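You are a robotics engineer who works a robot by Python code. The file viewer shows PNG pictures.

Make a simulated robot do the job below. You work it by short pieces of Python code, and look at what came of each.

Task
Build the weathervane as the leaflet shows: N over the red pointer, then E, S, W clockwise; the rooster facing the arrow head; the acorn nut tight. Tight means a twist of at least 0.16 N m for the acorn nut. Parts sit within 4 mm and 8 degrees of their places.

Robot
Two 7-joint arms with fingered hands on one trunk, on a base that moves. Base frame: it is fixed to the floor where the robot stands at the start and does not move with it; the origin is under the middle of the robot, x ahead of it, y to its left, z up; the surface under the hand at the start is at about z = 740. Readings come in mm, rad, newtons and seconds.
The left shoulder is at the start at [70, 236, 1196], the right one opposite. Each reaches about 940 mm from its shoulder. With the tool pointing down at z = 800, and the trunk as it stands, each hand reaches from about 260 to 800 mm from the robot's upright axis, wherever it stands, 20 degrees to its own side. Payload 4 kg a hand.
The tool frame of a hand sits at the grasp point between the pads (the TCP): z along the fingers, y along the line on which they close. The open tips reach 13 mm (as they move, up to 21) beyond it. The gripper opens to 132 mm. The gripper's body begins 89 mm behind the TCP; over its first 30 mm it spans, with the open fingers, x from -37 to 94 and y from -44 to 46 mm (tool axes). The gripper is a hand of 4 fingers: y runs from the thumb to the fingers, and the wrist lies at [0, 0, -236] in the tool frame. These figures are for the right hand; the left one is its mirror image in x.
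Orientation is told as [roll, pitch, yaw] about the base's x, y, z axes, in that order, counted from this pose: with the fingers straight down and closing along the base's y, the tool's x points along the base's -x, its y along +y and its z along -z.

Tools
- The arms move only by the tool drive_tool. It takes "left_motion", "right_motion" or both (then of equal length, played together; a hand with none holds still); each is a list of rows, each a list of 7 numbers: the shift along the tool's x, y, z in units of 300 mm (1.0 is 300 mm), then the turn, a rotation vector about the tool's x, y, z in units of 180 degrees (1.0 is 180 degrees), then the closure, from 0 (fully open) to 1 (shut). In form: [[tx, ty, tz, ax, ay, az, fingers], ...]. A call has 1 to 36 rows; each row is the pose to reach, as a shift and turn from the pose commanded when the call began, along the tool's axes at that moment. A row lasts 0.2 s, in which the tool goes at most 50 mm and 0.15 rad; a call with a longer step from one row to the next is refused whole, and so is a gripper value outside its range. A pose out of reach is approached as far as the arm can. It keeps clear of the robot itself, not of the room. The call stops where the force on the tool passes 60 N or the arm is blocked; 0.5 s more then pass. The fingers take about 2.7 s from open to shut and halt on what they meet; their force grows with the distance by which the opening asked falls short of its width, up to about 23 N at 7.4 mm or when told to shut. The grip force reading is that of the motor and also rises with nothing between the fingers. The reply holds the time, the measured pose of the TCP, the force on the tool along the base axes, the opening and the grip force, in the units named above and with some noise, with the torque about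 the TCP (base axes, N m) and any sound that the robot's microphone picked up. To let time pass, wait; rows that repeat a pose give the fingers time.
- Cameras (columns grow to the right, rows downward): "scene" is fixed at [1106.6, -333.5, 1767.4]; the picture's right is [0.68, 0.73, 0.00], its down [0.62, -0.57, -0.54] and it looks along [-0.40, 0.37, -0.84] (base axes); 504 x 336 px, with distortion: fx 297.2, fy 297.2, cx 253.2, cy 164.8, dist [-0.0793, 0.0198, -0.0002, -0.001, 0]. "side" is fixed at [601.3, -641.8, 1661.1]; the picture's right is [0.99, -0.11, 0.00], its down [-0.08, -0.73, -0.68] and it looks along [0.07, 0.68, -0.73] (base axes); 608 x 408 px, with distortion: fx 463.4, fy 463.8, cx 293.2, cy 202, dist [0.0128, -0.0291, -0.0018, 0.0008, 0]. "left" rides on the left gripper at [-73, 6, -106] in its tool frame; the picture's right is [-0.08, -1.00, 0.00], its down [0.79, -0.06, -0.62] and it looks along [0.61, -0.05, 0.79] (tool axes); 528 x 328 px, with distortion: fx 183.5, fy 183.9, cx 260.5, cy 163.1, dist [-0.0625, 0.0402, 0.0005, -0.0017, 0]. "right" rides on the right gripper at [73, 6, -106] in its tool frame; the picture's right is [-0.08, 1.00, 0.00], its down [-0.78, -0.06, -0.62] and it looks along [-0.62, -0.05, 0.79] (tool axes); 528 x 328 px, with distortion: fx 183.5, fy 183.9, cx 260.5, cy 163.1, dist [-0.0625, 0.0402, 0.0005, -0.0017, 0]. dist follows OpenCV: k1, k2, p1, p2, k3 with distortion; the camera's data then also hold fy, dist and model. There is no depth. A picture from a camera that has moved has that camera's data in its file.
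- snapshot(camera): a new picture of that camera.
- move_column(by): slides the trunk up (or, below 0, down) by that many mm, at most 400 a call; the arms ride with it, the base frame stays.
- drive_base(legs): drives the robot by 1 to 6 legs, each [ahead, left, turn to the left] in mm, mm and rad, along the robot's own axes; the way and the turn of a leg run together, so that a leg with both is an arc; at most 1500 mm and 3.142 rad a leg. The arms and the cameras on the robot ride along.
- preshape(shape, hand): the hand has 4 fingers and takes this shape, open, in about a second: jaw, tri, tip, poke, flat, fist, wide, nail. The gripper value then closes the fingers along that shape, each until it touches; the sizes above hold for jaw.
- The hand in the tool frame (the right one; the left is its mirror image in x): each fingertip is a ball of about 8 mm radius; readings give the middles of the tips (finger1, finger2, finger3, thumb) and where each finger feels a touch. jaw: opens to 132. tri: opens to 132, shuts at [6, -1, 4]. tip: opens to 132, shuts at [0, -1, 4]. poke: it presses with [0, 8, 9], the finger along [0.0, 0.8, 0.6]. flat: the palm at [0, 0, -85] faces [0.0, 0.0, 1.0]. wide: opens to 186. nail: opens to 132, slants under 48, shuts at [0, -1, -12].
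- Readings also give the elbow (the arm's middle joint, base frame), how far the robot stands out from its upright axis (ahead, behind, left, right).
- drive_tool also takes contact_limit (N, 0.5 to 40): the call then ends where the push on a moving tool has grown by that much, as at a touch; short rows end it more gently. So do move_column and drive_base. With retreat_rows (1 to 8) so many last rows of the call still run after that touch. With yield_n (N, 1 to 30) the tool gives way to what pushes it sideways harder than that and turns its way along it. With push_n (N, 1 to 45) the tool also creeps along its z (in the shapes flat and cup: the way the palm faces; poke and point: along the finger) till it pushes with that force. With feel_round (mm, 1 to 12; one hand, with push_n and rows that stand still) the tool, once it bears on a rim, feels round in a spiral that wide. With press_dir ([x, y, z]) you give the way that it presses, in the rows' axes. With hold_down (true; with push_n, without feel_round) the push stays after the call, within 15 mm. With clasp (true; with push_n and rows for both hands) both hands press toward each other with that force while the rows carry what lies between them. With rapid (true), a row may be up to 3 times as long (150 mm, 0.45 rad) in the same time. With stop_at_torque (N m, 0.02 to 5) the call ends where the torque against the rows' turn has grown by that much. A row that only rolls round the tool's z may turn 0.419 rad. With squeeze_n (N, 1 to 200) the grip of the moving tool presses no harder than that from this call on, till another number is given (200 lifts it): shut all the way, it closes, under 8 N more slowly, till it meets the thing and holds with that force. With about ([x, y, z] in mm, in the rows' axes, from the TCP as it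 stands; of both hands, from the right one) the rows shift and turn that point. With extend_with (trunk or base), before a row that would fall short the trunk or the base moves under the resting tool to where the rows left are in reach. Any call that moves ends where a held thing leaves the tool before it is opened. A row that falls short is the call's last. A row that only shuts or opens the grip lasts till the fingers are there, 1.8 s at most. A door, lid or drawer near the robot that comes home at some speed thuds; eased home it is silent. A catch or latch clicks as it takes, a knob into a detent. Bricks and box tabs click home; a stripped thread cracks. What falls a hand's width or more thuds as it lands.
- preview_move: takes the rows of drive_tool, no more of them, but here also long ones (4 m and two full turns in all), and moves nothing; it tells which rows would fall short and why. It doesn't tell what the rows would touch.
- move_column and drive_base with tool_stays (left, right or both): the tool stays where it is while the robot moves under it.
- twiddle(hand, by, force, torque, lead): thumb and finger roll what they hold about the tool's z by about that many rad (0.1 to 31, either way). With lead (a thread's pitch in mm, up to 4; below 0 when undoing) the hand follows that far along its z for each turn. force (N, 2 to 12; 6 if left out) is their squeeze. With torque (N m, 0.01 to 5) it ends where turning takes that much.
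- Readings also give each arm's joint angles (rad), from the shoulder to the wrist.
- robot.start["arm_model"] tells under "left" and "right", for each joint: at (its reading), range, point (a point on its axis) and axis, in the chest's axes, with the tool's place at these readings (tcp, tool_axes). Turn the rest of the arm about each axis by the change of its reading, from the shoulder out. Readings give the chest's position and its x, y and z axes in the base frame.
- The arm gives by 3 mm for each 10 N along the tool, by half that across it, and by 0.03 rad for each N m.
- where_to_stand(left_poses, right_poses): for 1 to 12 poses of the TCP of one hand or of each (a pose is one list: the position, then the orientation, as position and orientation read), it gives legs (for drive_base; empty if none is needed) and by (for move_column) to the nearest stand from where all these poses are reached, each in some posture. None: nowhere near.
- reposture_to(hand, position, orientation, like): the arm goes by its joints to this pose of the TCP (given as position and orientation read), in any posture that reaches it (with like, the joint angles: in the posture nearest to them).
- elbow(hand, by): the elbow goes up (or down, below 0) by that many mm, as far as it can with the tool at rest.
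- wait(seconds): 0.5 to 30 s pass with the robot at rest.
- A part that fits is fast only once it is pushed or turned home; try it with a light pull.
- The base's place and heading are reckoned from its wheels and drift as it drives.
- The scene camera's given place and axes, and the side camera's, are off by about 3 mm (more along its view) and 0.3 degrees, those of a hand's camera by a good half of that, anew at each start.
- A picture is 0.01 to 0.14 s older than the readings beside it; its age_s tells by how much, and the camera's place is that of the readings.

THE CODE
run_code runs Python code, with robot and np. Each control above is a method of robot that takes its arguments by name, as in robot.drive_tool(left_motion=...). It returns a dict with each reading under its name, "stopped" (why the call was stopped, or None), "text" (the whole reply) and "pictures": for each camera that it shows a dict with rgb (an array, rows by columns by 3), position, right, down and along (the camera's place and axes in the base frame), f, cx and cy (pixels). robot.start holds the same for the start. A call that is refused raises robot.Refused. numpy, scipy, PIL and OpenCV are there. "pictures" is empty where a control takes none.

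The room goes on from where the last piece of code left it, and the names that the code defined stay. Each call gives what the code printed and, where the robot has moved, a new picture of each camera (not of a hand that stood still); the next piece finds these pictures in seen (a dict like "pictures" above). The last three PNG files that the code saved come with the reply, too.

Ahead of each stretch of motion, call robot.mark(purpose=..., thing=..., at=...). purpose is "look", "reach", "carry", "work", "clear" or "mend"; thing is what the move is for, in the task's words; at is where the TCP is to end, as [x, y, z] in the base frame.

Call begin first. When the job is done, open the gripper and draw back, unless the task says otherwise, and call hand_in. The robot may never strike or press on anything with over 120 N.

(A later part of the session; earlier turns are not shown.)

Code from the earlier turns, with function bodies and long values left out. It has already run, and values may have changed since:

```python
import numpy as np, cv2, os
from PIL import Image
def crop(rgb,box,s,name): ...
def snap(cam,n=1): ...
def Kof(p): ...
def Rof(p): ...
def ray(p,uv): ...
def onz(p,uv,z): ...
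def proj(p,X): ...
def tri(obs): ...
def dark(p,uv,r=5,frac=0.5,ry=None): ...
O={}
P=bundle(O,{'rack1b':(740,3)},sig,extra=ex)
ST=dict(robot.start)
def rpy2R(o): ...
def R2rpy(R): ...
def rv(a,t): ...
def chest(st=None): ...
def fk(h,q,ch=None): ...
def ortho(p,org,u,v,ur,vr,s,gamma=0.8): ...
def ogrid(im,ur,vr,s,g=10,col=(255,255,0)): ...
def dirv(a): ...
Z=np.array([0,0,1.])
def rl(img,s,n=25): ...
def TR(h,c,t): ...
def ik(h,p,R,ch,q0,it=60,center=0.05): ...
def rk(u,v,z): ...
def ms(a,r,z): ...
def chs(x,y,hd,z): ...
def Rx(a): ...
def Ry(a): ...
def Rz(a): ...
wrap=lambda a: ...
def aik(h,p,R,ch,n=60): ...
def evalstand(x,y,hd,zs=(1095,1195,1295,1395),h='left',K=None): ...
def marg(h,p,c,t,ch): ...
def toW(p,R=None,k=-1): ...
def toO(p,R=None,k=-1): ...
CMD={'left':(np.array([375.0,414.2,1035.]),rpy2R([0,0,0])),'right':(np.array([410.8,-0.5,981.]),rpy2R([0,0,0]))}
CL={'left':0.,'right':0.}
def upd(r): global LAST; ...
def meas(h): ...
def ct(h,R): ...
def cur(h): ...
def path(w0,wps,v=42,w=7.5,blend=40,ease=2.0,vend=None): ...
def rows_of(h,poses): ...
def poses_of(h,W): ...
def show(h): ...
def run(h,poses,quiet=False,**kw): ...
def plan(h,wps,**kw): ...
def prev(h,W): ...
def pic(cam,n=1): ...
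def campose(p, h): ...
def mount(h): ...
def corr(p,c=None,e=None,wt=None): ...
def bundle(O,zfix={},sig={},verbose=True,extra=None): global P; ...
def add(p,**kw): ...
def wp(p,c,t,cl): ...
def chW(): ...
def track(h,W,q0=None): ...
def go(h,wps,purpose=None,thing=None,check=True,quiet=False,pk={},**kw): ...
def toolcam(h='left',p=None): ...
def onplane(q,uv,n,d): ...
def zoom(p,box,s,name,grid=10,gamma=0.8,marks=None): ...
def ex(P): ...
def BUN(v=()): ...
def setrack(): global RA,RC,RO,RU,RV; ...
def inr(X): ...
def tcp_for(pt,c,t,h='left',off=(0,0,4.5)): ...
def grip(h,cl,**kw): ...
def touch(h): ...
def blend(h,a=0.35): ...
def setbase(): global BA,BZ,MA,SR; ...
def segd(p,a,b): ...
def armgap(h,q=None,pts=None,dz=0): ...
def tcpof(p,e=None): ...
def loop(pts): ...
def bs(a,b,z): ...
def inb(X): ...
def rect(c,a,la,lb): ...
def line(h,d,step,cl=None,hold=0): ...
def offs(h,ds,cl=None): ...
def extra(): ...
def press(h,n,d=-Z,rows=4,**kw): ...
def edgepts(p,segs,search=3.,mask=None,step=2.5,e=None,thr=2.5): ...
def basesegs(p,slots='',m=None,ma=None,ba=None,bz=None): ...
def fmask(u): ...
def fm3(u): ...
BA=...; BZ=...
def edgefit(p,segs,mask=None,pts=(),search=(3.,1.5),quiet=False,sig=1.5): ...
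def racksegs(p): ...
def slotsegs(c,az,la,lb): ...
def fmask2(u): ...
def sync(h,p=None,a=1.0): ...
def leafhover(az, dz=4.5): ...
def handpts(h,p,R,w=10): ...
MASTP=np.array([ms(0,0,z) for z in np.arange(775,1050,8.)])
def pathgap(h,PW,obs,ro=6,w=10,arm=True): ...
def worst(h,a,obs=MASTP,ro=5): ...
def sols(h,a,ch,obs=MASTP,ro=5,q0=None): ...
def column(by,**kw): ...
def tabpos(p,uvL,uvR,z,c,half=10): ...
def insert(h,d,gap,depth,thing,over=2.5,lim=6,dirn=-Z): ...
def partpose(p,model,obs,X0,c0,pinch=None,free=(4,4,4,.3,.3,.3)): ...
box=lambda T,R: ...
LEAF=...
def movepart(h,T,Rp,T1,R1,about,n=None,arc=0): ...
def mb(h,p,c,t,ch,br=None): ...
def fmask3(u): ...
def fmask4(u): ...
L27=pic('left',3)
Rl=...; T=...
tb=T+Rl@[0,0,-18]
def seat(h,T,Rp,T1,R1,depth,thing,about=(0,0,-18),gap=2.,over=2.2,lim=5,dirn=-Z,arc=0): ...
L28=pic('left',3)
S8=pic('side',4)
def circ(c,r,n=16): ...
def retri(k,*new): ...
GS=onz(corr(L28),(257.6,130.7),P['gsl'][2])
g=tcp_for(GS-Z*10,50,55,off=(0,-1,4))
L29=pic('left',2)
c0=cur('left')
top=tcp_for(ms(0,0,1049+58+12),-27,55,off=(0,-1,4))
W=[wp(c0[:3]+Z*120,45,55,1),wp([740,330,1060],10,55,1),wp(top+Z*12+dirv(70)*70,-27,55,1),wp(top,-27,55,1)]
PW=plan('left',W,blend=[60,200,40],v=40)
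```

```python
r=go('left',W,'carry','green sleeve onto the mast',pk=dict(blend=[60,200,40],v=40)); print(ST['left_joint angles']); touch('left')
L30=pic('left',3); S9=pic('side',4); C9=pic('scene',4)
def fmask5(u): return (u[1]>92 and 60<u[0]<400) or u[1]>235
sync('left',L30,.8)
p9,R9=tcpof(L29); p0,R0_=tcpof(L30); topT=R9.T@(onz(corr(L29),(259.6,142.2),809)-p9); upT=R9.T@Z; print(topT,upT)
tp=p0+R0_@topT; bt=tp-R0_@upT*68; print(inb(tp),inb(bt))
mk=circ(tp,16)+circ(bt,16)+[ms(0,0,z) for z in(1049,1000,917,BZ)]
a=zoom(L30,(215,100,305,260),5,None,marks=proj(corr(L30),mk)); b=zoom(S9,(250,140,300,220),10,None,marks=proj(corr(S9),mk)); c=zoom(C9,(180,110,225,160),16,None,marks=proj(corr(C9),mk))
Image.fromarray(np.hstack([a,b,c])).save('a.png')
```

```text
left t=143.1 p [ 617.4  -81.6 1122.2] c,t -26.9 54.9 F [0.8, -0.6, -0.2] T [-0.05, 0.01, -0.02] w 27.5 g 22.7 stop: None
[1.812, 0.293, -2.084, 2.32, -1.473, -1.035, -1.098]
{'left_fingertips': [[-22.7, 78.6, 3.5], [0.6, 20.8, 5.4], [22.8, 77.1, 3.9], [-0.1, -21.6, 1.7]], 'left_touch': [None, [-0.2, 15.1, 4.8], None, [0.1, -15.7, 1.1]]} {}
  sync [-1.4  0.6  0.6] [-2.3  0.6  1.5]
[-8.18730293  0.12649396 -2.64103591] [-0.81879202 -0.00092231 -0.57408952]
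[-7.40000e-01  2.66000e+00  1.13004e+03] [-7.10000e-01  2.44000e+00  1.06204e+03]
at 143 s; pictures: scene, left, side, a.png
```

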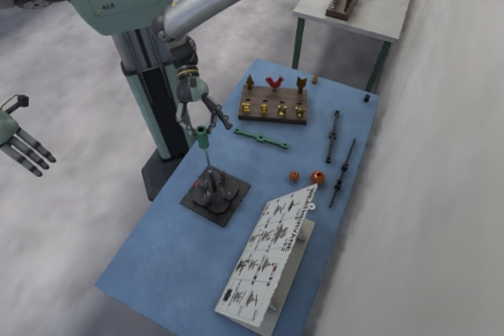

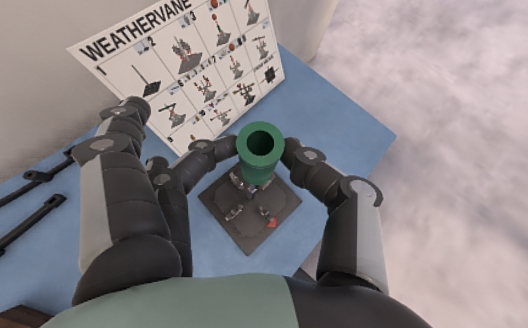

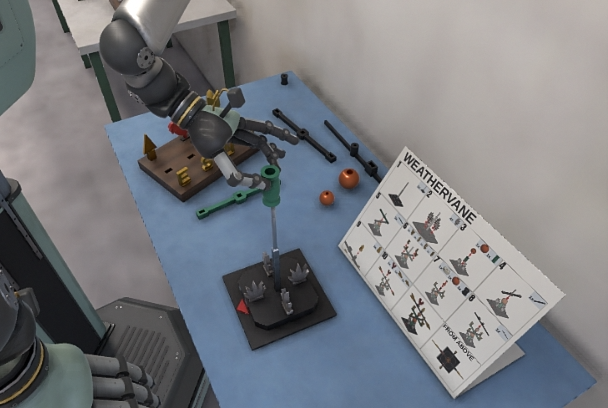

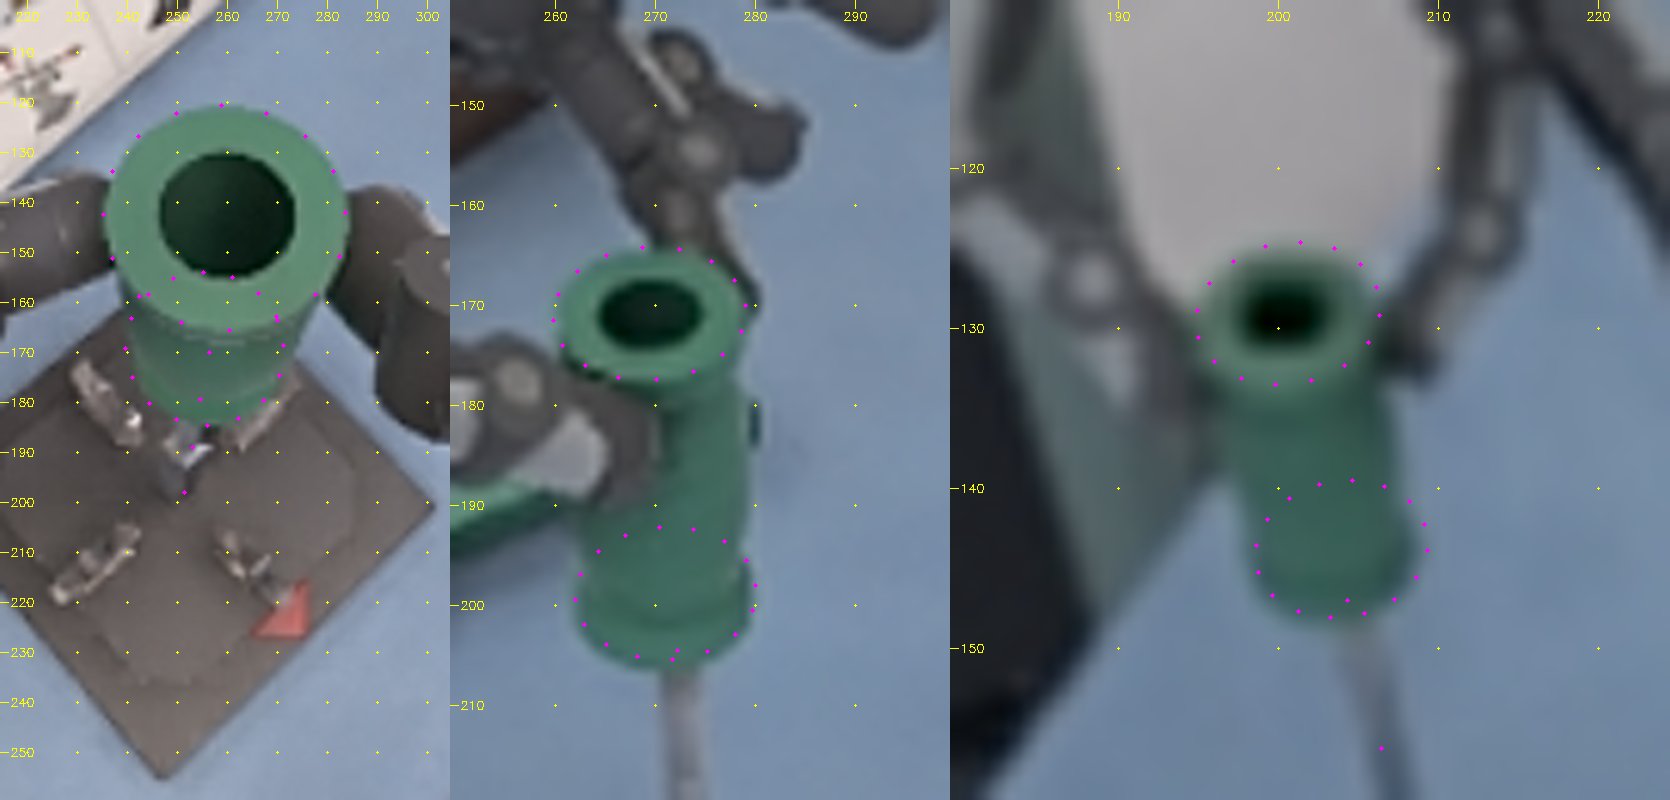

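```python
d=dirv(BA)*0.9-dirv(BA+90)*2.0; c0=cur('left')
r=go('left',[wp(c0[:3]+d-Z*8,-27,55,1),wp(c0[:3]+d-Z*(1062-924),-27,55,1)],pk=dict(v=18,blend=4)); print(ST['left_joint angles'])
L31=pic('left',3); S10=pic('side',3); sync('left',L31,.8)
p0,R0_=tcpof(L31); tp=p0+R0_@topT; bt=tp-R0_@upT*68; print(inb(tp),inb(bt))
mk=circ(tp,16)+circ(bt,16)+circ(ms(0,0,1049),4,8)+circ(ms(0,0,tp[2]),4,8)
a=zoom(L31,(215,20,305,240),4,None,marks=proj(corr(L31),mk)); b=zoom(S10,(250,195,300,275),11,None,marks=proj(corr(S10),mk))
Image.fromarray(np.hstack([a,b])).save('a.png')
```

```text
left t=146.1 p [619.4 -82.1 983.1] c,t -26.9 55.2 F [0.6, 0.6, -1.3] T [-0.03, -0.04, 0.03] w 27.7 g 23.1 stop: None
[1.667, 0.133, -2.482, 2.063, -0.833, -1.25, -1.421]
  sync [ 0.7  0.4 -0.5] [-1.3 -1.3  1.1]
[1.2400e+00 2.5000e-01 9.9166e+02] [1.2500e+00 1.7000e-01 9.2366e+02]
at 146 s; pictures: scene, left, side, a.png
```

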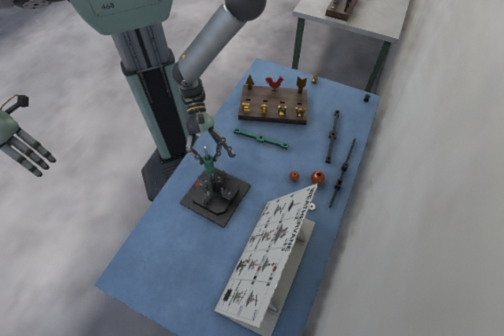

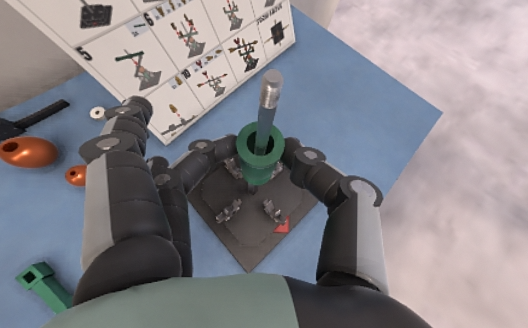

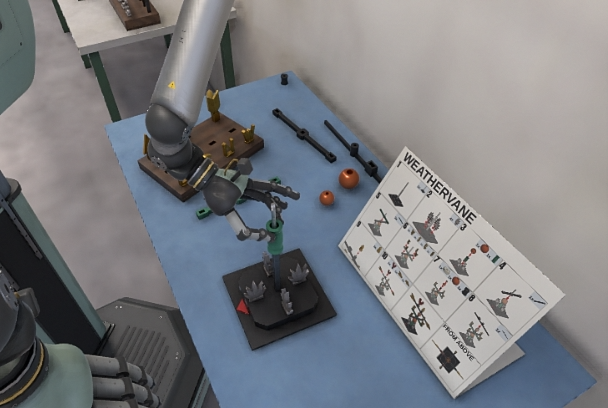

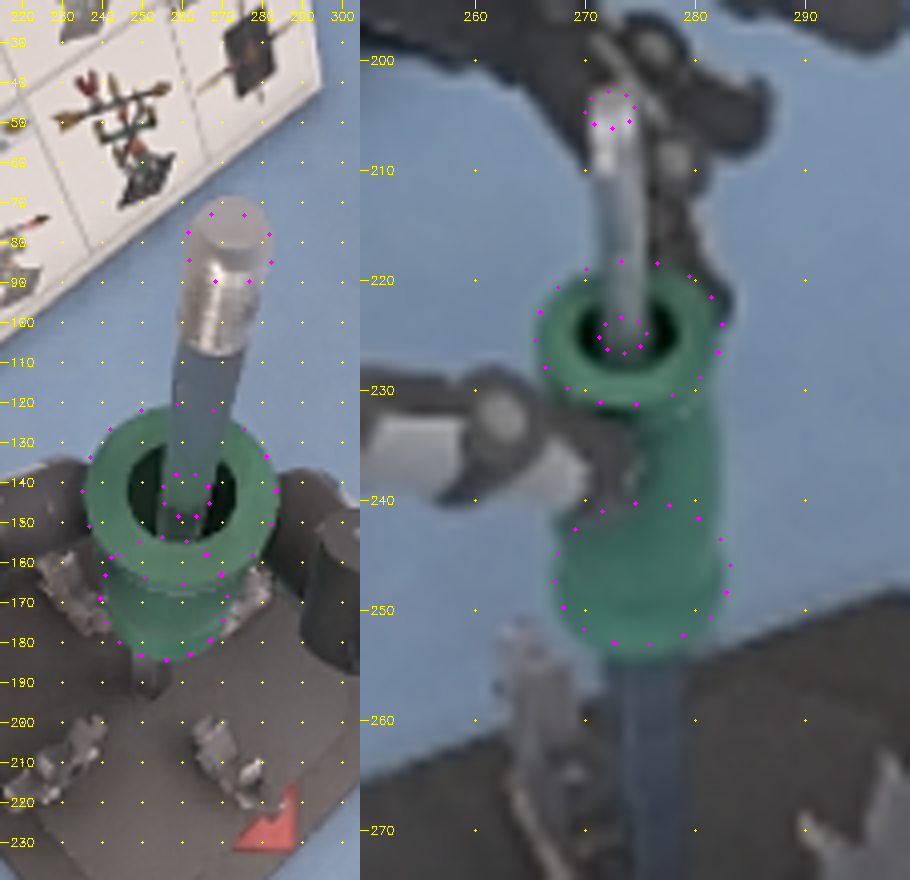

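```python
edgefit(L31,basesegs(L31,''),lambda u:(u[1]<195 or u[0]<195 or u[0]>300))
retri('tip',(L31,(271.7,75.5)))
p0,R0_=tcpof(L31); tp=p0+R0_@topT; bt=tp-R0_@upT*68; print(inb(bt),inb(P['tip']))
d=-dirv(BA)*0.3; D=bt[2]-BZ
zs=[2,4,6,8,10,13,18]+list(np.arange(28,D-8,12.))+[D-6,D-3,D-1,D+1,D+2.5,D+2.5]
robot.mark(purpose='carry',thing='green sleeve down onto the base',at=[float(a) for a in toO(cur('left')[:3]-Z*D)])
z0=cur('left')[2]; r=run('left',offs('left',[d-Z*z for z in zs]),contact_limit=6); extra(); print(z0-ST['left_position'][2],D)
```

```text
fit n 32 rms 0.15 e [ 0.5  0.2 -0.1] [-0.3  0.7  0. ]
tip [ 621.8  -84.2 1050.9] [0.4 0.4 0.3]
[ 6.5000e-01 -7.0000e-02  9.2371e+02] [ 3.30000e-01 -4.60000e-01  1.05091e+03]
left t=154.0 p [619.4 -84.  831.8] c,t -27.1 55.2 F [-1.4, 0.3, 1.0] T [-0.03, 0.0, -0.01] w 27.7 g 22.9 stop: stopped in row 22 (left hand): the force on the tool changed by as much as was asked; the commanded pose now lies on the row's line, as far along as the tool got
    ["stopped in row 22 (left hand): the force on the tool changed by as much as was asked; the commanded pose now lies on the row's line, as far along as the tool got"]
151.6204657411754 154.87993041264463
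at 154 s; pictures: scene, left, side
```

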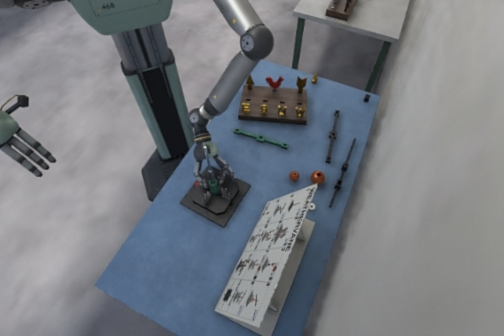

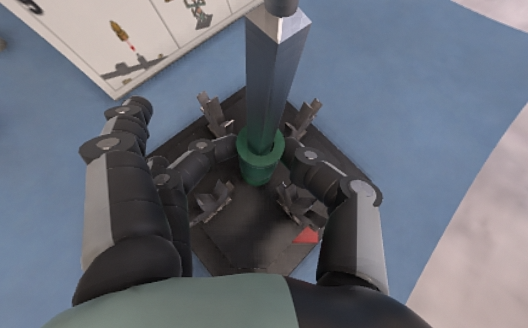

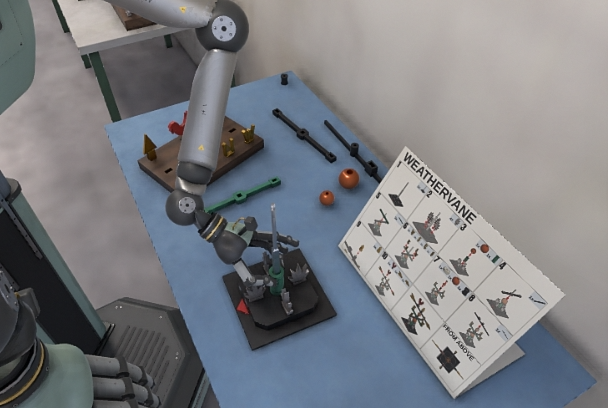

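```python
_TR=TR
def TR(h,c,t,r=0): return rv(dirv(c),np.radians(r))@_TR(h,c,t)
def wp(p,c,t,cl,r=0): return [*map(float,p),float(c),float(t),float(cl),float(r)]
def poses_of(h,W): return [(a[:3],TR(h,a[3],a[4],a[6]),a[5]) for a in W]
def cur(h):
    p,R=toW(*CMD[h]); c,_=ct(h,R); y=R[:,1]*(1 if h=='left' else -1); r=np.degrees(np.arcsin(y[2])); R2=rv(dirv(c),-np.radians(r))@R
    return np.r_[p,c,ct(h,R2)[1],CL[h],r]
def tcp_for(pt,c,t,h='left',off=(0,0,4.5),r=0): return np.array(pt,float)-TR(h,c,t,r)@np.array(off,float)
robot.mark(purpose='clear',thing='green sleeve',at=[float(a) for a in toO(cur('left')[:3]+Z*60-dirv(-27)*60)])
r=grip('left',0.68,quiet=True); sync('left',None,.8)
c0=cur('left'); BB=P['bigc'].copy(); print(BB,P['bigtop'])
g=tcp_for(BB,-30,53,off=(0,-.5,4),r=6)
W=[wp(c0[:3]+Z*45-dirv(-27)*35,-27,55,.68),wp(c0[:3]+Z*75-dirv(-27)*95+dirv(63)*30,-27,55,.6),wp([700,180,890],-30,53,.46,6),wp(g-dirv(-30)*30+Z*70,-30,53,.45,6),wp(g-dirv(-30)*14+Z*26,-30,53,.45,6)]
PW=plan('left',W,blend=[30,50,100,30],v=36); print([a[::2] for a in pathgap('left',PW,MASTP,w=42)])
r=go('left',W,'reach','big ball',pk=dict(blend=[30,50,100,30],v=36)); print(ST['left_joint angles'])
L32=pic('left',3); S11=pic('side',3); sync('left',L32,.8)
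def sph(p,c,r,n=24):
    o=corr(p)['position']; d=np.array(c)-o; D=np.linalg.norm(d); d/=D; a=np.cross(d,Z); a/=np.linalg.norm(a); b=np.cross(d,a); rr=r*np.sqrt(1-(r/D)**2); cc=o+d*(D-r*r/D)
    return [cc+rr*(a*np.cos(t)+b*np.sin(t)) for t in np.linspace(0,2*np.pi,n,endpoint=False)]
a=zoom(L32,(190,80,400,220),5,None,marks=proj(corr(L32),sph(L32,BB,27)+circ(BB+Z*25,9)+sph(L32,P['smc'],18)))
b=zoom(S11,(255,245,305,315),10,None,marks=proj(corr(S11),circ(ms(0,0,BZ+68),16)+circ(ms(0,0,BZ),16)))
Image.fromarray(np.hstack([a,b])).save('a.png')
```

```text
{'left_fingertips': [[-22.5, 102.2, -11.8], [0.4, 29.0, 5.3], [23.4, 100.3, -11.3], [-0.3, -30.3, 4.6]]} {}
  sync [ 0.8  2.8 -1. ] [ 0.1 -2.7 -2.6]
[847.40451009 249.90246995 764.65169003] [847.65672106 249.10633154 790.25969317]
[(13, 0.02), (16, 0.0), (34, 0.27), (59, 0.3), (75, 0.37), (87, 0.44), (105, 0.46), (127, 0.49), (152, 0.54), (177, 0.6), (203, 0.68), (230, 0.78), (256, 0.83), (283, 0.85), (310, 0.85), (330, 0.85), (331, 0.89), (331, 0.89)]
NOT RUN: left hand would fall short: row 3, 4, 5, 6, 7, 8, 9, 10, 11, 12, 13, 14, 15, 16 (row 3: joint 3, 7 at its end (1 is at the shoulder); short by 25.0 mm and 0.017 rad; another posture of the arm reaches the last pose; with extend_with the robot looks for a place from which the rows are in reach)
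left fingertips at the last pose, as now bent (base frame): [[889.0, 336.0, 830.0], [853.0, 276.0, 794.0], [867.0, 352.0, 793.0], [822.0, 225.0, 788.0]]
Traceback (most recent call last):
  File "code67", line 16, in <module>
    r=go('left',W,'reach','big ball',pk=dict(blend=[30,50,100,30],v=36)); print(ST['left_joint angles'])
  File "code19", line 19, in go
    if not t.startswith('every row is in reach'): print('NOT RUN:',t); raise RuntimeError('reach')
                                                                       ^^^^^^^^^^^^^^^^^^^^^^^^^^^
RuntimeError: reach
at 156 s; pictures: scene, left, side
```

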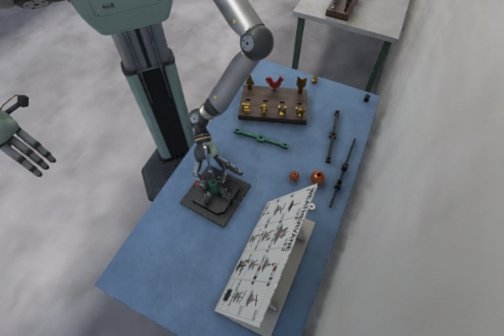

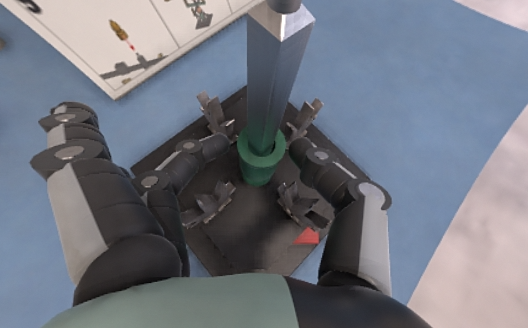

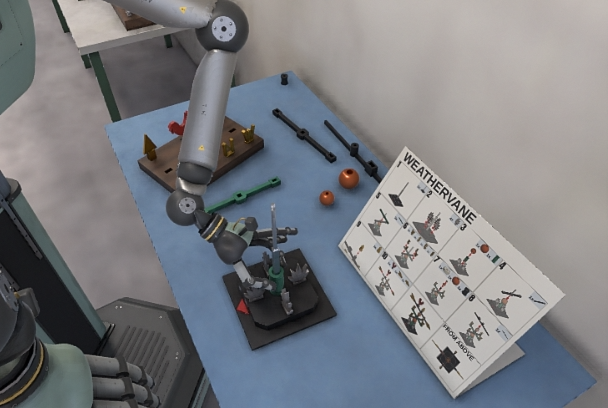

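```python
print(ST['left_joint angles'],ST['left_elbow'],ST['chest position'])
def manifold(h,a,n=14):
    Q,m,E,J=aik(h,a[:3],TR(h,a[3],a[4],a[6]),chW(),n)
    for q,mm,e in sorted(zip(Q.tolist(),m,E.tolist()),key=lambda x:(x[0][6]>0,x[0][4])): print('  ',np.round(q,2),round(mm,2),np.round(e))
manifold('left',cur('left')); print(); manifold('left',wp(g,-30,53,0,6))
for W in ([wp(c0[:3]+Z*70-dirv(-27)*5,-27,55,.68),wp(c0[:3]+Z*100-dirv(-27)*60+dirv(63)*10,-27,55,.6),wp([690,120,920],-20,53,.46,6),wp(g-dirv(-30)*30+Z*70,-30,53,.45,6),wp(g-dirv(-30)*14+Z*26,-30,53,.45,6)],
          [wp(c0[:3]+Z*35-dirv(-27)*25,-27,55,.68),wp(c0[:3]+Z*60-dirv(-27)*55+dirv(63)*25,-20,55,.6),wp([700,150,890],-20,53,.46,6),wp(g-dirv(-30)*30+Z*70,-30,53,.45,6),wp(g-dirv(-30)*14+Z*26,-30,53,.45,6)]):
    PW=plan('left',W,blend=[30,50,100,30],v=36); prev('left',PW)
```

```text
[1.189, 0.267, -2.576, 1.63, 0.508, -1.185, -2.744] [554.1, 189.5, 1249.6] [96.9, 21.2, 1397.7]
   [ 1.15  0.31 -2.52  1.62  0.56 -1.15 -2.85] 0.04 [ 546.  204. 1238.]
   [-0.31 -0.24 -0.15  1.65  0.11 -0.39  1.27] 0.16 [ 139.  161. 1069.]
   [-0.22  0.06 -0.47  1.64  0.34 -0.45  1.58] 0.46 [ 194.  242. 1054.]
   [ 0.01  0.35 -0.9   1.62  0.56 -0.57  1.95] 0.75 [ 289.  303. 1065.]

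   [ 0.71 -0.03  1.79  0.84 -0.34 -0.91 -0.16] 0.37 [ 451.  163. 1129.]
   [ 0.83 -0.01  1.99  0.87 -0.11 -0.97 -0.53] 0.39 [ 478.  157. 1154.]
   [ 0.93  0.04  2.16  0.87  0.11 -0.97 -0.87] 0.41 [ 500.  166. 1176.]
   [ 1.    0.13  2.35  0.84  0.34 -0.91 -1.24] 0.21 [ 519.  189. 1196.]
   [ 0.89  0.74 -2.33  0.78  0.56 -0.13 -2.83] 0.17 [ 496.  356. 1210.]
   [ 0.23  0.36  0.32  0.78 -0.56 -0.13  1.43] 0.75 [ 376.  309. 1092.]
   [ 0.54  0.01  1.45  0.78 -0.56 -0.75  0.31] 0.41 [ 418.  191. 1102.]
   [ 0.21  0.56 -0.19  0.84 -0.34  0.05  1.9 ] 0.81 [ 383.  356. 1114.]
   [ 0.28  0.7  -0.62  0.87 -0.11  0.11  2.27] 0.73 [ 401.  382. 1138.]
   [ 0.42  0.79 -1.09  0.87  0.11  0.11  2.62] 0.39 [ 427.  392. 1164.]
   [ 0.64  0.82 -1.63  0.84  0.34  0.05  2.98] 0.02 [ 459.  386. 1188.]
18 rows: left hand would fall short: row 4, 5, 6, 7, 8, 9, 10, 11, 12, 13, 14, 15, 16 (row 4: joint 3, 7 at its end (1 is at the shoulder); short by 22.0 mm and 0.0 rad; another posture of the arm reaches the last pose; with extend_with the robot looks for a place from which the rows are in reach)
left fingertips at the last pose, as now bent (base frame): [[889.0, 336.0, 830.0], [853.0, 276.0, 794.0], [867.0, 352.0, 793.0], [822.0, 225.0, 788.0]]
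17 rows: left hand would fall short: row 3, 4, 5, 6, 7, 8, 9, 10, 11, 12, 13, 14 (row 3: joint 3, 7 at its end (1 is at the shoulder); short by 22.0 mm and 0.035 rad; another posture of the arm reaches the last pose; with extend_with the robot looks for a place from which the rows are in reach)
left fingertips at the last pose, as now bent (base frame): [[889.0, 336.0, 830.0], [853.0, 276.0, 794.0], [867.0, 352.0, 793.0], [822.0, 225.0, 788.0]]
at 156 s; pictures: scene, side
```

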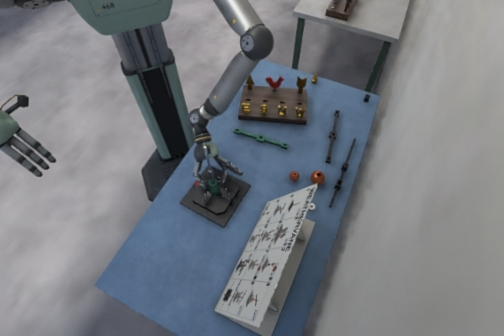

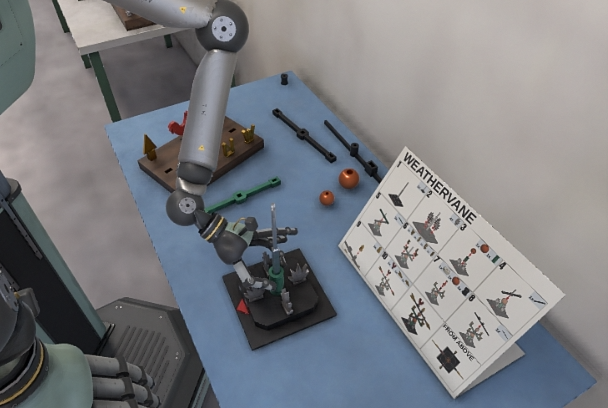

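```python
def branches(h,p,c,t,r=0,ch=None):
    Q,m,E,J=aik(h,p,TR(h,c,t,r),ch or chW(),60)
    if not len(m): return '   none   '
    A=(Q[:,2]<-1.0)&(Q[:,6]<0.6)&(Q[:,0]>-.5); B=(np.abs(Q[:,2])<1.7)&(Q[:,6]>0.6)
    return '%5.2f/%5.2f'%(m[A].max() if A.any() else -1,m[B].max() if B.any() else -1)
for z0 in (1398,1290):
  ch=chs(95,20,-19.5,z0)
  for t in (53,40):
    print('trunk',z0,'t',t)
    for c in (-50,-27,-5,18,40):
        print(' c%4d'%c,' '.join(branches('left',ms(0,0,z),c,t,0,ch) for z in (865,930,1000,1090)),'| ball',branches('left',BB,c,t,0,ch),branches('left',BB+Z*100,c,t,0,ch),'| bs',branches('left',P['bsl'],c+50,t,0,ch))
```

```text
trunk 1398 t 53
 c -50 -1.00/ 0.75 -1.00/ 0.57 -1.00/ 0.41  0.19/ 0.25 | ball    none     0.06/ 0.84 | bs    none   
 c -27  0.11/ 0.78  0.18/ 0.59  0.39/ 0.41  0.25/ 0.25 | ball  0.24/ 0.78  0.11/ 0.90 | bs    none   
 c  -5  0.56/ 0.40  0.43/ 0.31  0.32/ 0.20  0.13/ 0.02 | ball  0.07/ 0.82  0.13/ 0.81 | bs    none   
 c  18  0.28/ 0.10  0.15/ 0.01  0.02/-1.00  0.00/-1.00 | ball  0.58/ 0.61  0.58/ 0.56 | bs    none   
 c  40  0.13/-1.00    none       none       none    | ball  0.68/ 0.49  0.81/ 0.60 | bs    none   
trunk 1398 t 40
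 c -50  0.13/ 0.73  0.20/ 0.58  0.33/ 0.25  0.31/ 0.30 | ball  0.20/ 0.44 -1.00/ 0.73 | bs    none   
 c -27  0.47/ 0.73  0.49/ 0.57  0.45/ 0.45  0.31/ 0.30 | ball  0.24/ 0.80  0.15/ 0.75 | bs    none   
 c  -5  0.67/ 0.62  0.48/ 0.48  0.25/ 0.32  0.28/ 0.12 | ball  0.31/ 0.54  0.35/ 0.81 | bs    none   
 c  18  0.36/ 0.35  0.22/ 0.17  0.16/ 0.04  0.20/-1.00 | ball  0.56/ 0.69  0.43/ 0.77 | bs    none   
 c  40  0.19/ 0.14  0.06/-1.00  0.07/-1.00  0.10/-1.00 | ball  0.71/ 0.62  0.71/ 0.73 | bs    none   
trunk 1290 t 53
 c -50 -1.00/ 0.46  0.02/ 0.34  0.19/ 0.10  0.12/ 0.13 | ball  0.07/ 0.84 -1.00/ 0.70 | bs    none   
 c -27  0.30/ 0.48  0.34/ 0.34  0.23/ 0.23  0.13/ 0.12 | ball  0.08/ 0.89  0.01/ 0.70 | bs  0.54/ 0.56
 c  -5  0.36/ 0.25  0.25/ 0.10  0.15/ 0.08  0.24/-1.00 | ball  0.15/ 0.84  0.19/ 0.81 | bs  0.66/ 0.82
 c  18  0.07/-1.00  0.00/-1.00  0.02/-1.00  0.08/-1.00 | ball  0.63/ 0.73  0.70/ 0.84 | bs  0.69/ 0.70
 c  40    none       none       none       none    | ball  0.80/ 0.60  0.45/ 0.55 | bs    none   
trunk 1290 t 40
 c -50  0.28/ 0.50  0.35/ 0.08  0.29/ 0.26  0.23/ 0.03 | ball  0.00/ 0.71 -1.00/ 0.55 | bs    none   
 c -27  0.50/ 0.49  0.38/ 0.38  0.29/ 0.26  0.23/ 0.03 | ball  0.15/ 0.73  0.10/ 0.48 | bs  0.53/ 0.53
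 c  -5  0.25/ 0.38  0.25/ 0.24  0.29/ 0.08  0.33/-1.00 | ball  0.39/ 0.75  0.40/ 0.73 | bs  0.72/ 0.73
 c  18  0.15/ 0.08  0.17/-1.00  0.20/-1.00  0.25/-1.00 | ball  0.60/ 0.77  0.65/ 0.74 | bs  0.54/ 0.65
 c  40  0.06/-1.00  0.08/-1.00  0.10/-1.00  0.12/-1.00 | ball  0.70/ 0.75  0.35/ 0.55 | bs    none
at 156 s; pictures: none, as the robot has not moved
```

```python
c0=cur('left'); cb=18
g=tcp_for(BB,cb,53,off=(0,-.5,4),r=6)
W=[wp(c0[:3]+Z*30-dirv(-27)*6,-24,54,.68),wp(c0[:3]+Z*62-dirv(-10)*55,-8,50,.66),wp(c0[:3]+Z*75-dirv(0)*60+dirv(90)*90,8,48,.6),wp(g-dirv(cb)*75+Z*105,cb,53,.45,6),wp(g-dirv(cb)*14+Z*26,cb,53,.45,6)]
pk=dict(blend=[20,30,80,60],v=34)
def pathgap(h,PW,obs,ro=6,w=10,arm=False,tipshape=True):
    out=[]
    for a in PW:
        R=TR(h,a[3],a[4],a[6]); C,rr=handpts(h,a[:3],R,132*(1-a[5]) if a[5]<1 else w)
        if tipshape:
            ex_=[[x,y,z] for x in(-23,23) for y,z in((101,-11),(78,3),(80,-35),(60,-40),(55,-62))]; C=np.r_[C,a[:3]+np.array(ex_)@R.T]; rr=np.r_[rr,[11]*len(ex_)]
        out.append(round((np.linalg.norm(C[:,None]-obs[None],axis=2)-rr[:,None]).min()-ro))
    return out
PW=plan('left',W,**pk); print(pathgap('left',PW,MASTP[8:]))
r=go('left',W,'reach','big ball',pk=pk); print(ST['left_joint angles'])
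L32=pic('left',3); S11=pic('side',3); sync('left',L32,.8)
def sph(p,c,r,n=24):
    o=corr(p)['position']; d=np.array(c)-o; D=np.linalg.norm(d); d/=D; a=np.cross(d,Z); a/=np.linalg.norm(a); b=np.cross(d,a); rr=r*np.sqrt(1-(r/D)**2); cc=o+d*(D-r*r/D)
    return [cc+rr*(a*np.cos(t)+b*np.sin(t)) for t in np.linspace(0,2*np.pi,n,endpoint=False)]
a=zoom(L32,(190,80,340,220),5,None,marks=proj(corr(L32),sph(L32,BB,27)+circ(BB+Z*25,9)+sph(L32,P['smc'],18)))
b=zoom(S11,(255,245,305,315),10,None,marks=proj(corr(S11),circ(ms(0,0,BZ+68),16)+circ(ms(0,0,BZ),16)))
Image.fromarray(np.hstack([a,b])).save('a.png')
```

```text
[13, 15, 18, 39, 43, 52, 58, 65, 79, 100, 127, 153, 165, 175, 187, 198, 205, 212, 214]
left t=161.1 p [830.8 244.1 793.8] c,t 17.9 53.1 F [0.1, -0.2, -0.2] T [0.0, -0.01, 0.03] w 71.9 g 0.0 stop: None
[0.841, 0.737, -1.78, 1.171, -0.017, -0.995, -2.59]
  sync [-0.3 -0.2  1. ] [ 2.1  0.5 -2.7]
at 161 s; pictures: scene, left, side, a.png
```

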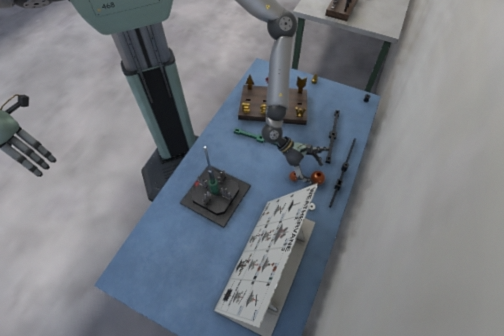

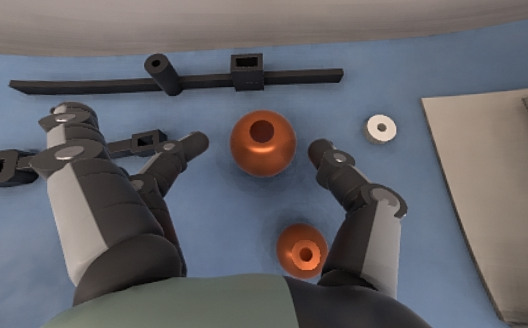

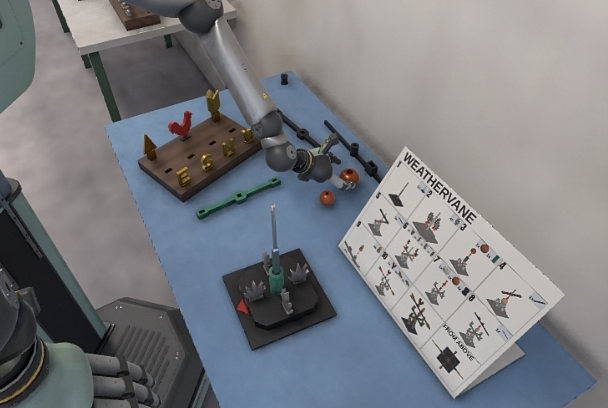

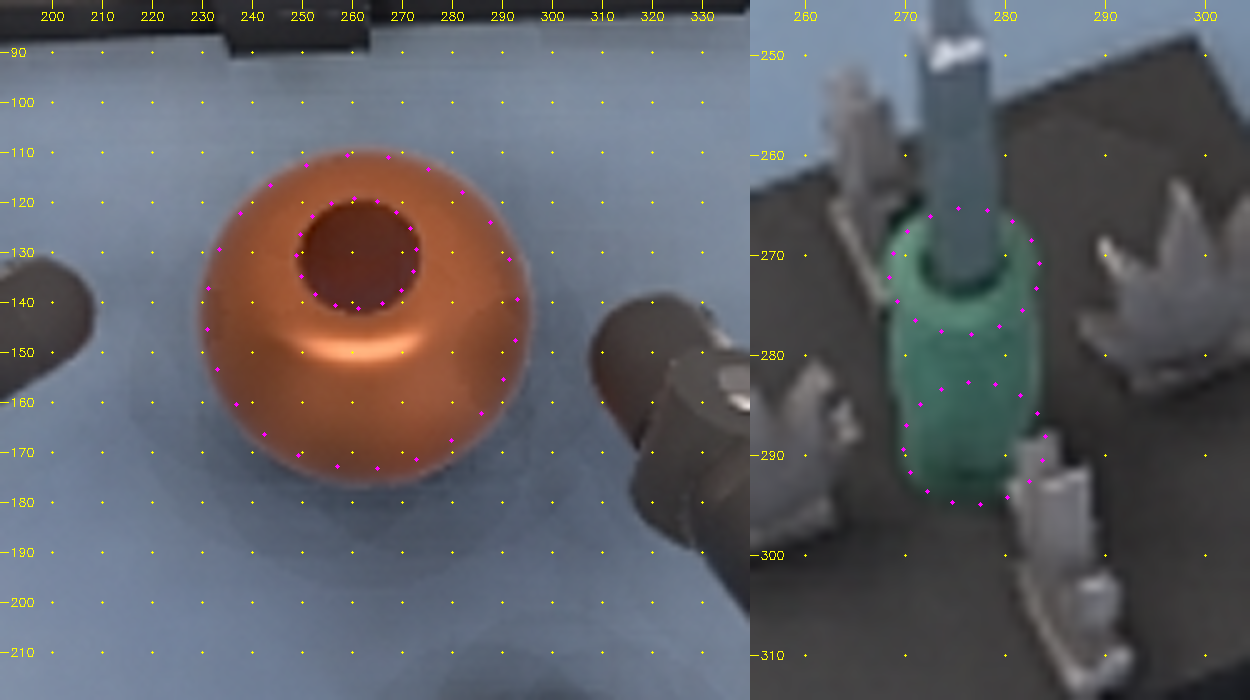

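```python
retri('bigc',(L32,(262.3,143))); retri('bigtop',(L32,(261.2,130.6)))
zoom(L32,(0,40,240,190),6,'a.png',gamma=.5); zoom(L32,(220,40,420,290),5,'b.png',gamma=.6)
BB=onz(corr(L32),(262.3,143),P['bigc'][2])
g=tcp_for(BB,cb,53,off=(0,-.5,4),r=6)
r=go('left',[wp(g,cb,53,.48,6)],pk=dict(v=14),check=False)
r=grip('left',1.0,squeeze_n=16); sync('left',None,.5)
L33=pic('left',2)
c0=cur('left'); cm=-14; top=tcp_for(ms(0,0,1051+25+10),cm,53,off=(0,-.5,4),r=6)
W=[wp(c0[:3]+Z*110,14,53,1,6),wp([760,130,1050],-3,53,1,6),wp(top+Z*14+dirv(60)*50,cm,53,1,6),wp(top,cm,53,1,6)]
pk=dict(blend=[60,150,30],v=36)
LEAFLET=np.array([P['lfBL']+(P['lfTL']-P['lfBL'])*a+(P['lfBR']-P['lfBL'])*b for a in np.linspace(0,1,16) for b in np.linspace(0,1,20)])
PW=plan('left',W,**pk); print(pathgap('left',PW,LEAFLET,ro=0,w=57)); prev('left',PW)
prev('left',plan('left',W+[wp(top-Z*222,cm,53,1,6)],blend=[60,150,30,1],v=48))
```

```text
bigc [847.1 249.5 764.8] [0.1 0.2 0.2]
bigtop [847.4 249.6 789.4] [0.2 0.  0.2]
left t=162.6 p [843.7 248.4 768. ] c,t 17.8 53.1 F [-0.5, 0.1, 0.0] T [0.0, -0.01, 0.02] w 68.2 g 0.1 stop: None
left t=164.3 p [843.7 248.3 768. ] c,t 17.9 53.1 F [0.3, -0.4, 0.9] T [-0.02, -0.03, -0.01] w 49.6 g 15.4 stop: None
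{'left_fingertips': [[-22.6, 91.8, -2.1], [0.2, 32.0, 5.1], [22.2, 91.1, -3.4], [0.7, -34.1, 3.4]], 'left_touch': [None, [-0.3, 26.3, 4.4], None, [-0.8, -28.2, 4.1]]} {}
  sync [-0.1 -0.3  0.8] [ 3.5  1.4 -2.5]
[114, 109, 118, 100, 97, 95, 98, 123, 117, 137, 161, 179, 198, 214, 234, 256, 277, 290, 294]
19 rows: every row is in reach
left fingertips at the last pose, as now bent (base frame): [[652.0, -5.0, 1116.0], [630.0, -56.0, 1088.0], [626.0, 7.0, 1081.0], [613.0, -120.0, 1082.0]]
19 rows: every row is in reach
left fingertips at the last pose, as now bent (base frame): [[653.0, -5.0, 895.0], [631.0, -57.0, 866.0], [626.0, 7.0, 859.0], [613.0, -120.0, 860.0]]
at 164 s; pictures: scene, left, side, a.png, b.png
```

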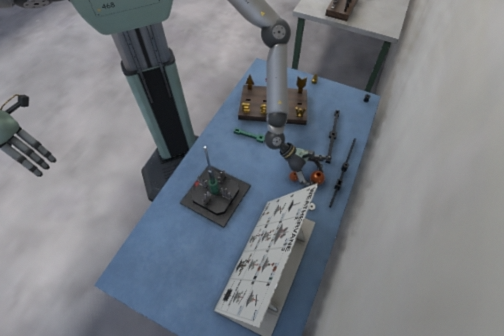

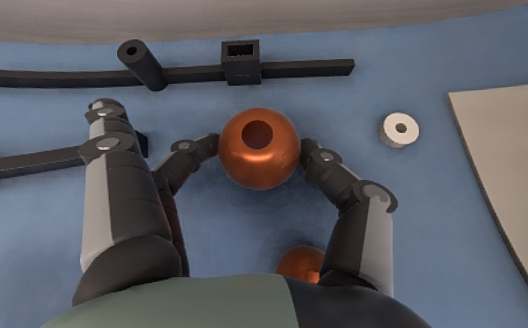

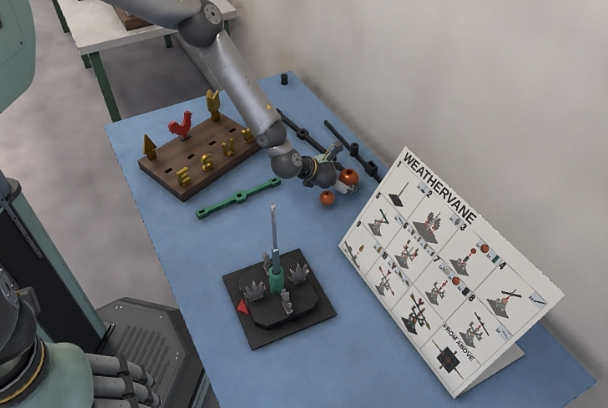

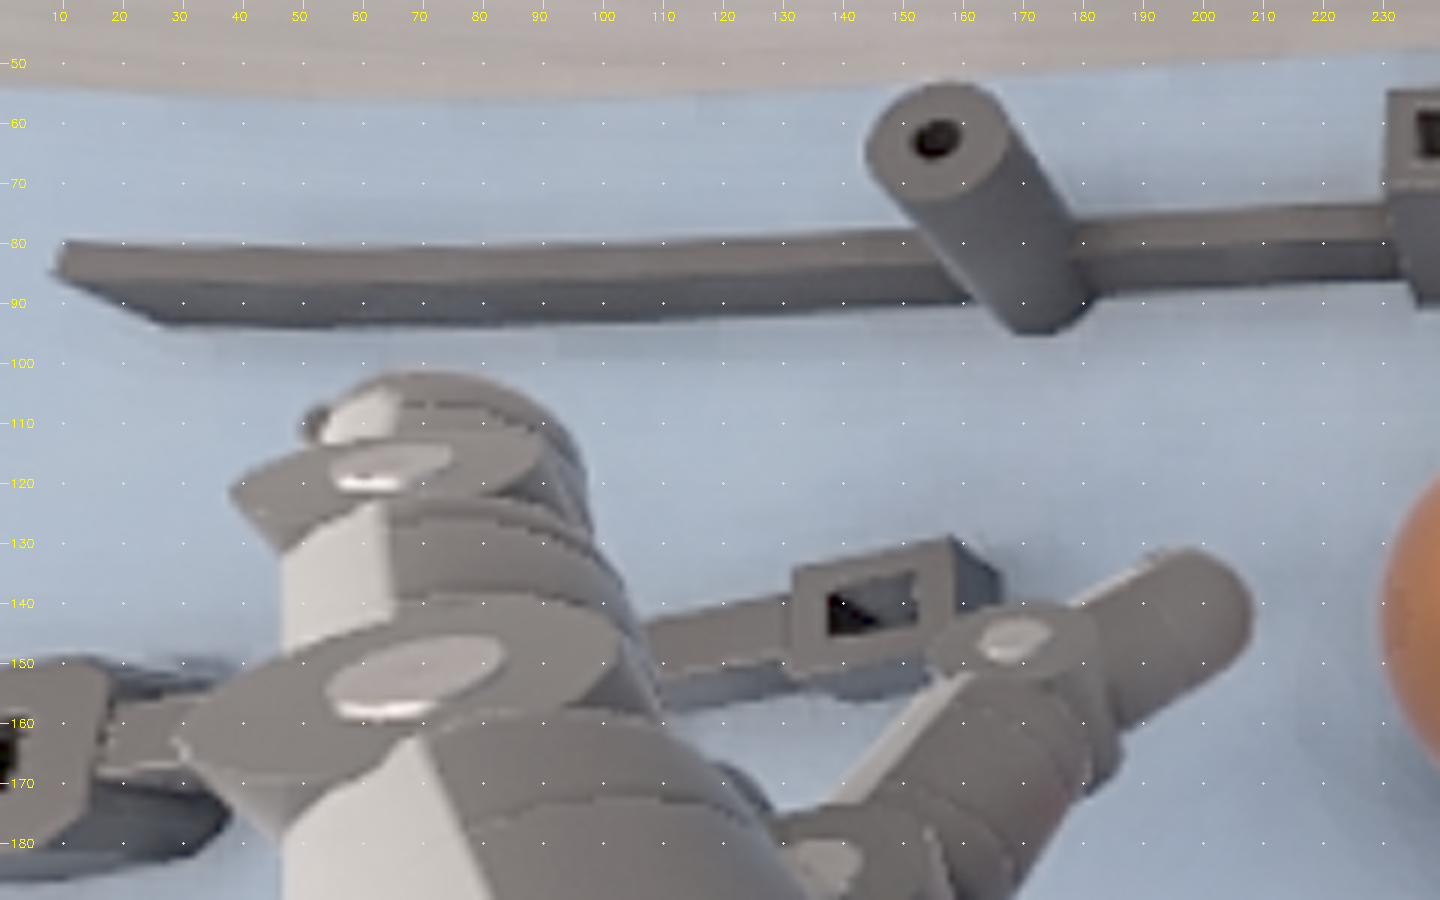

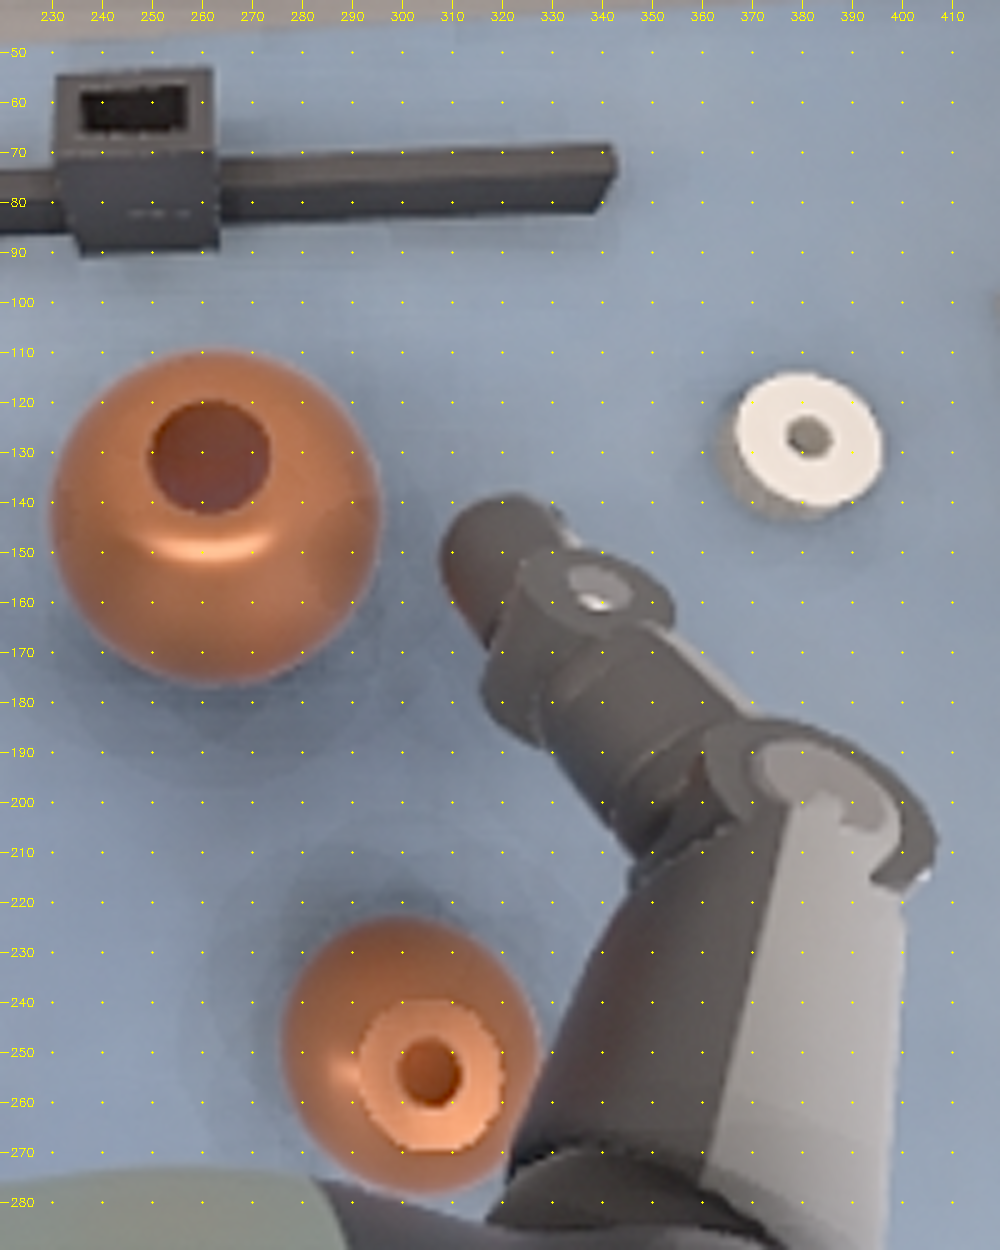

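```python
retri('hub',(L32,(155.6,62.6))); retri('rsock',(L32,(246.5,61.3))); retri('washer',(L32,(381.5,127))); retri('smtop',(L32,(305.6,254.2))); retri('b2',(L32,(145,140)))
r=go('left',W,'carry','big ball onto the mast',pk=pk); print(ST['left_joint angles']); touch('left')
L34=pic('left',3); S12=pic('side',4); C12=pic('scene',4)
edgefit(L34,basesegs(L34,''),lambda u:(u[1]<195 or u[0]<195 or u[0]>300 or u[1]>268)); sync('left',L34,.9)
MT=P['tip'].copy()
p9,R9=tcpof(L33); p0,R0_=tcpof(L34); topT=R9.T@(onz(corr(L33),dark(L33,(257,135),18),789.6)-p9); upT=R9.T@Z; print(topT,upT,dark(L33,(257,135),18),dark(L34,(257,135),18))
tp=p0+R0_@topT; bt=tp-R0_@upT*49; print(inb(tp),inb(bt),inb(MT))
def trip(L,S,C,mk,boxL=(215,95,305,255),name='a.png',z=None):
    z=ms(0,0,z or 1070); us=proj(corr(S),z)[0].astype(int); uc=proj(corr(C),z)[0].astype(int)
    a=zoom(L,boxL,4,None,marks=proj(corr(L),mk(L))); b=zoom(S,(us[0]-25,us[1]-32,us[0]+25,us[1]+32),10,None,marks=proj(corr(S),mk(S))); c=zoom(C,(uc[0]-16,uc[1]-20,uc[0]+16,uc[1]+20),16,None,marks=proj(corr(C),mk(C)))
    Image.fromarray(np.hstack([a[:640],b[:640],c[:640]])).save(name)
trip(L34,S12,C12,lambda p:circ(tp,9,8)+sph(p,(tp+bt)/2,28,12)+[MT,MT-Z*50])
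```

```text
hub [888.3 376.  774.3] [0.1 0.3 0.5]
rsock [920.3 292.9 770.7] [0.3 0.2 0.2]
washer [909.  146.7 747.3] [0.3 0.3 0.4]
smtop [776.3 190.6 775.5] [0.1 0.6 0.7]
b2 [815.6 360.7 755.4] [0.3 0.1 0.3]
left t=168.8 p [ 619.5  -84.9 1085.5] c,t -14.1 53.1 F [-0.5, 0.6, -1.9] T [-0.02, 0.0, 0.02] w 48.9 g 15.9 stop: None
[0.384, 0.264, -0.7, 2.166, -1.173, -1.859, -2.833]
{'left_fingertips': [[-23.4, 86.9, 0.0], [0.2, 32.0, 5.1], [22.8, 85.4, 1.0], [0.7, -34.1, 3.4]], 'left_touch': [None, [-0.1, 27.5, 5.3], None, [-0.1, -28.2, 4.3]]} {}
  fit n 32 rms 0.16 e [-0.3 -0.1  0. ] [ 0.1 -0.4  0.5]
  sync [ 0.1 -2.3 -2.3] [-1.4  1.2 -0.4]
[-19.27603566   3.05454145 -11.48252446] [-0.7945212   0.10674133 -0.59778119] (np.float64(255.95118687109803), np.float64(133.62575363626388)) (np.float64(257.18945569224104), np.float64(133.90413260635347))
[-1.27000e+00 -9.20000e-01  1.10904e+03] [-1.42000e+00 -1.05000e+00  1.06004e+03] [ 3.30000e-01 -4.60000e-01  1.05091e+03]
at 169 s; pictures: scene, left, side, a.png
```

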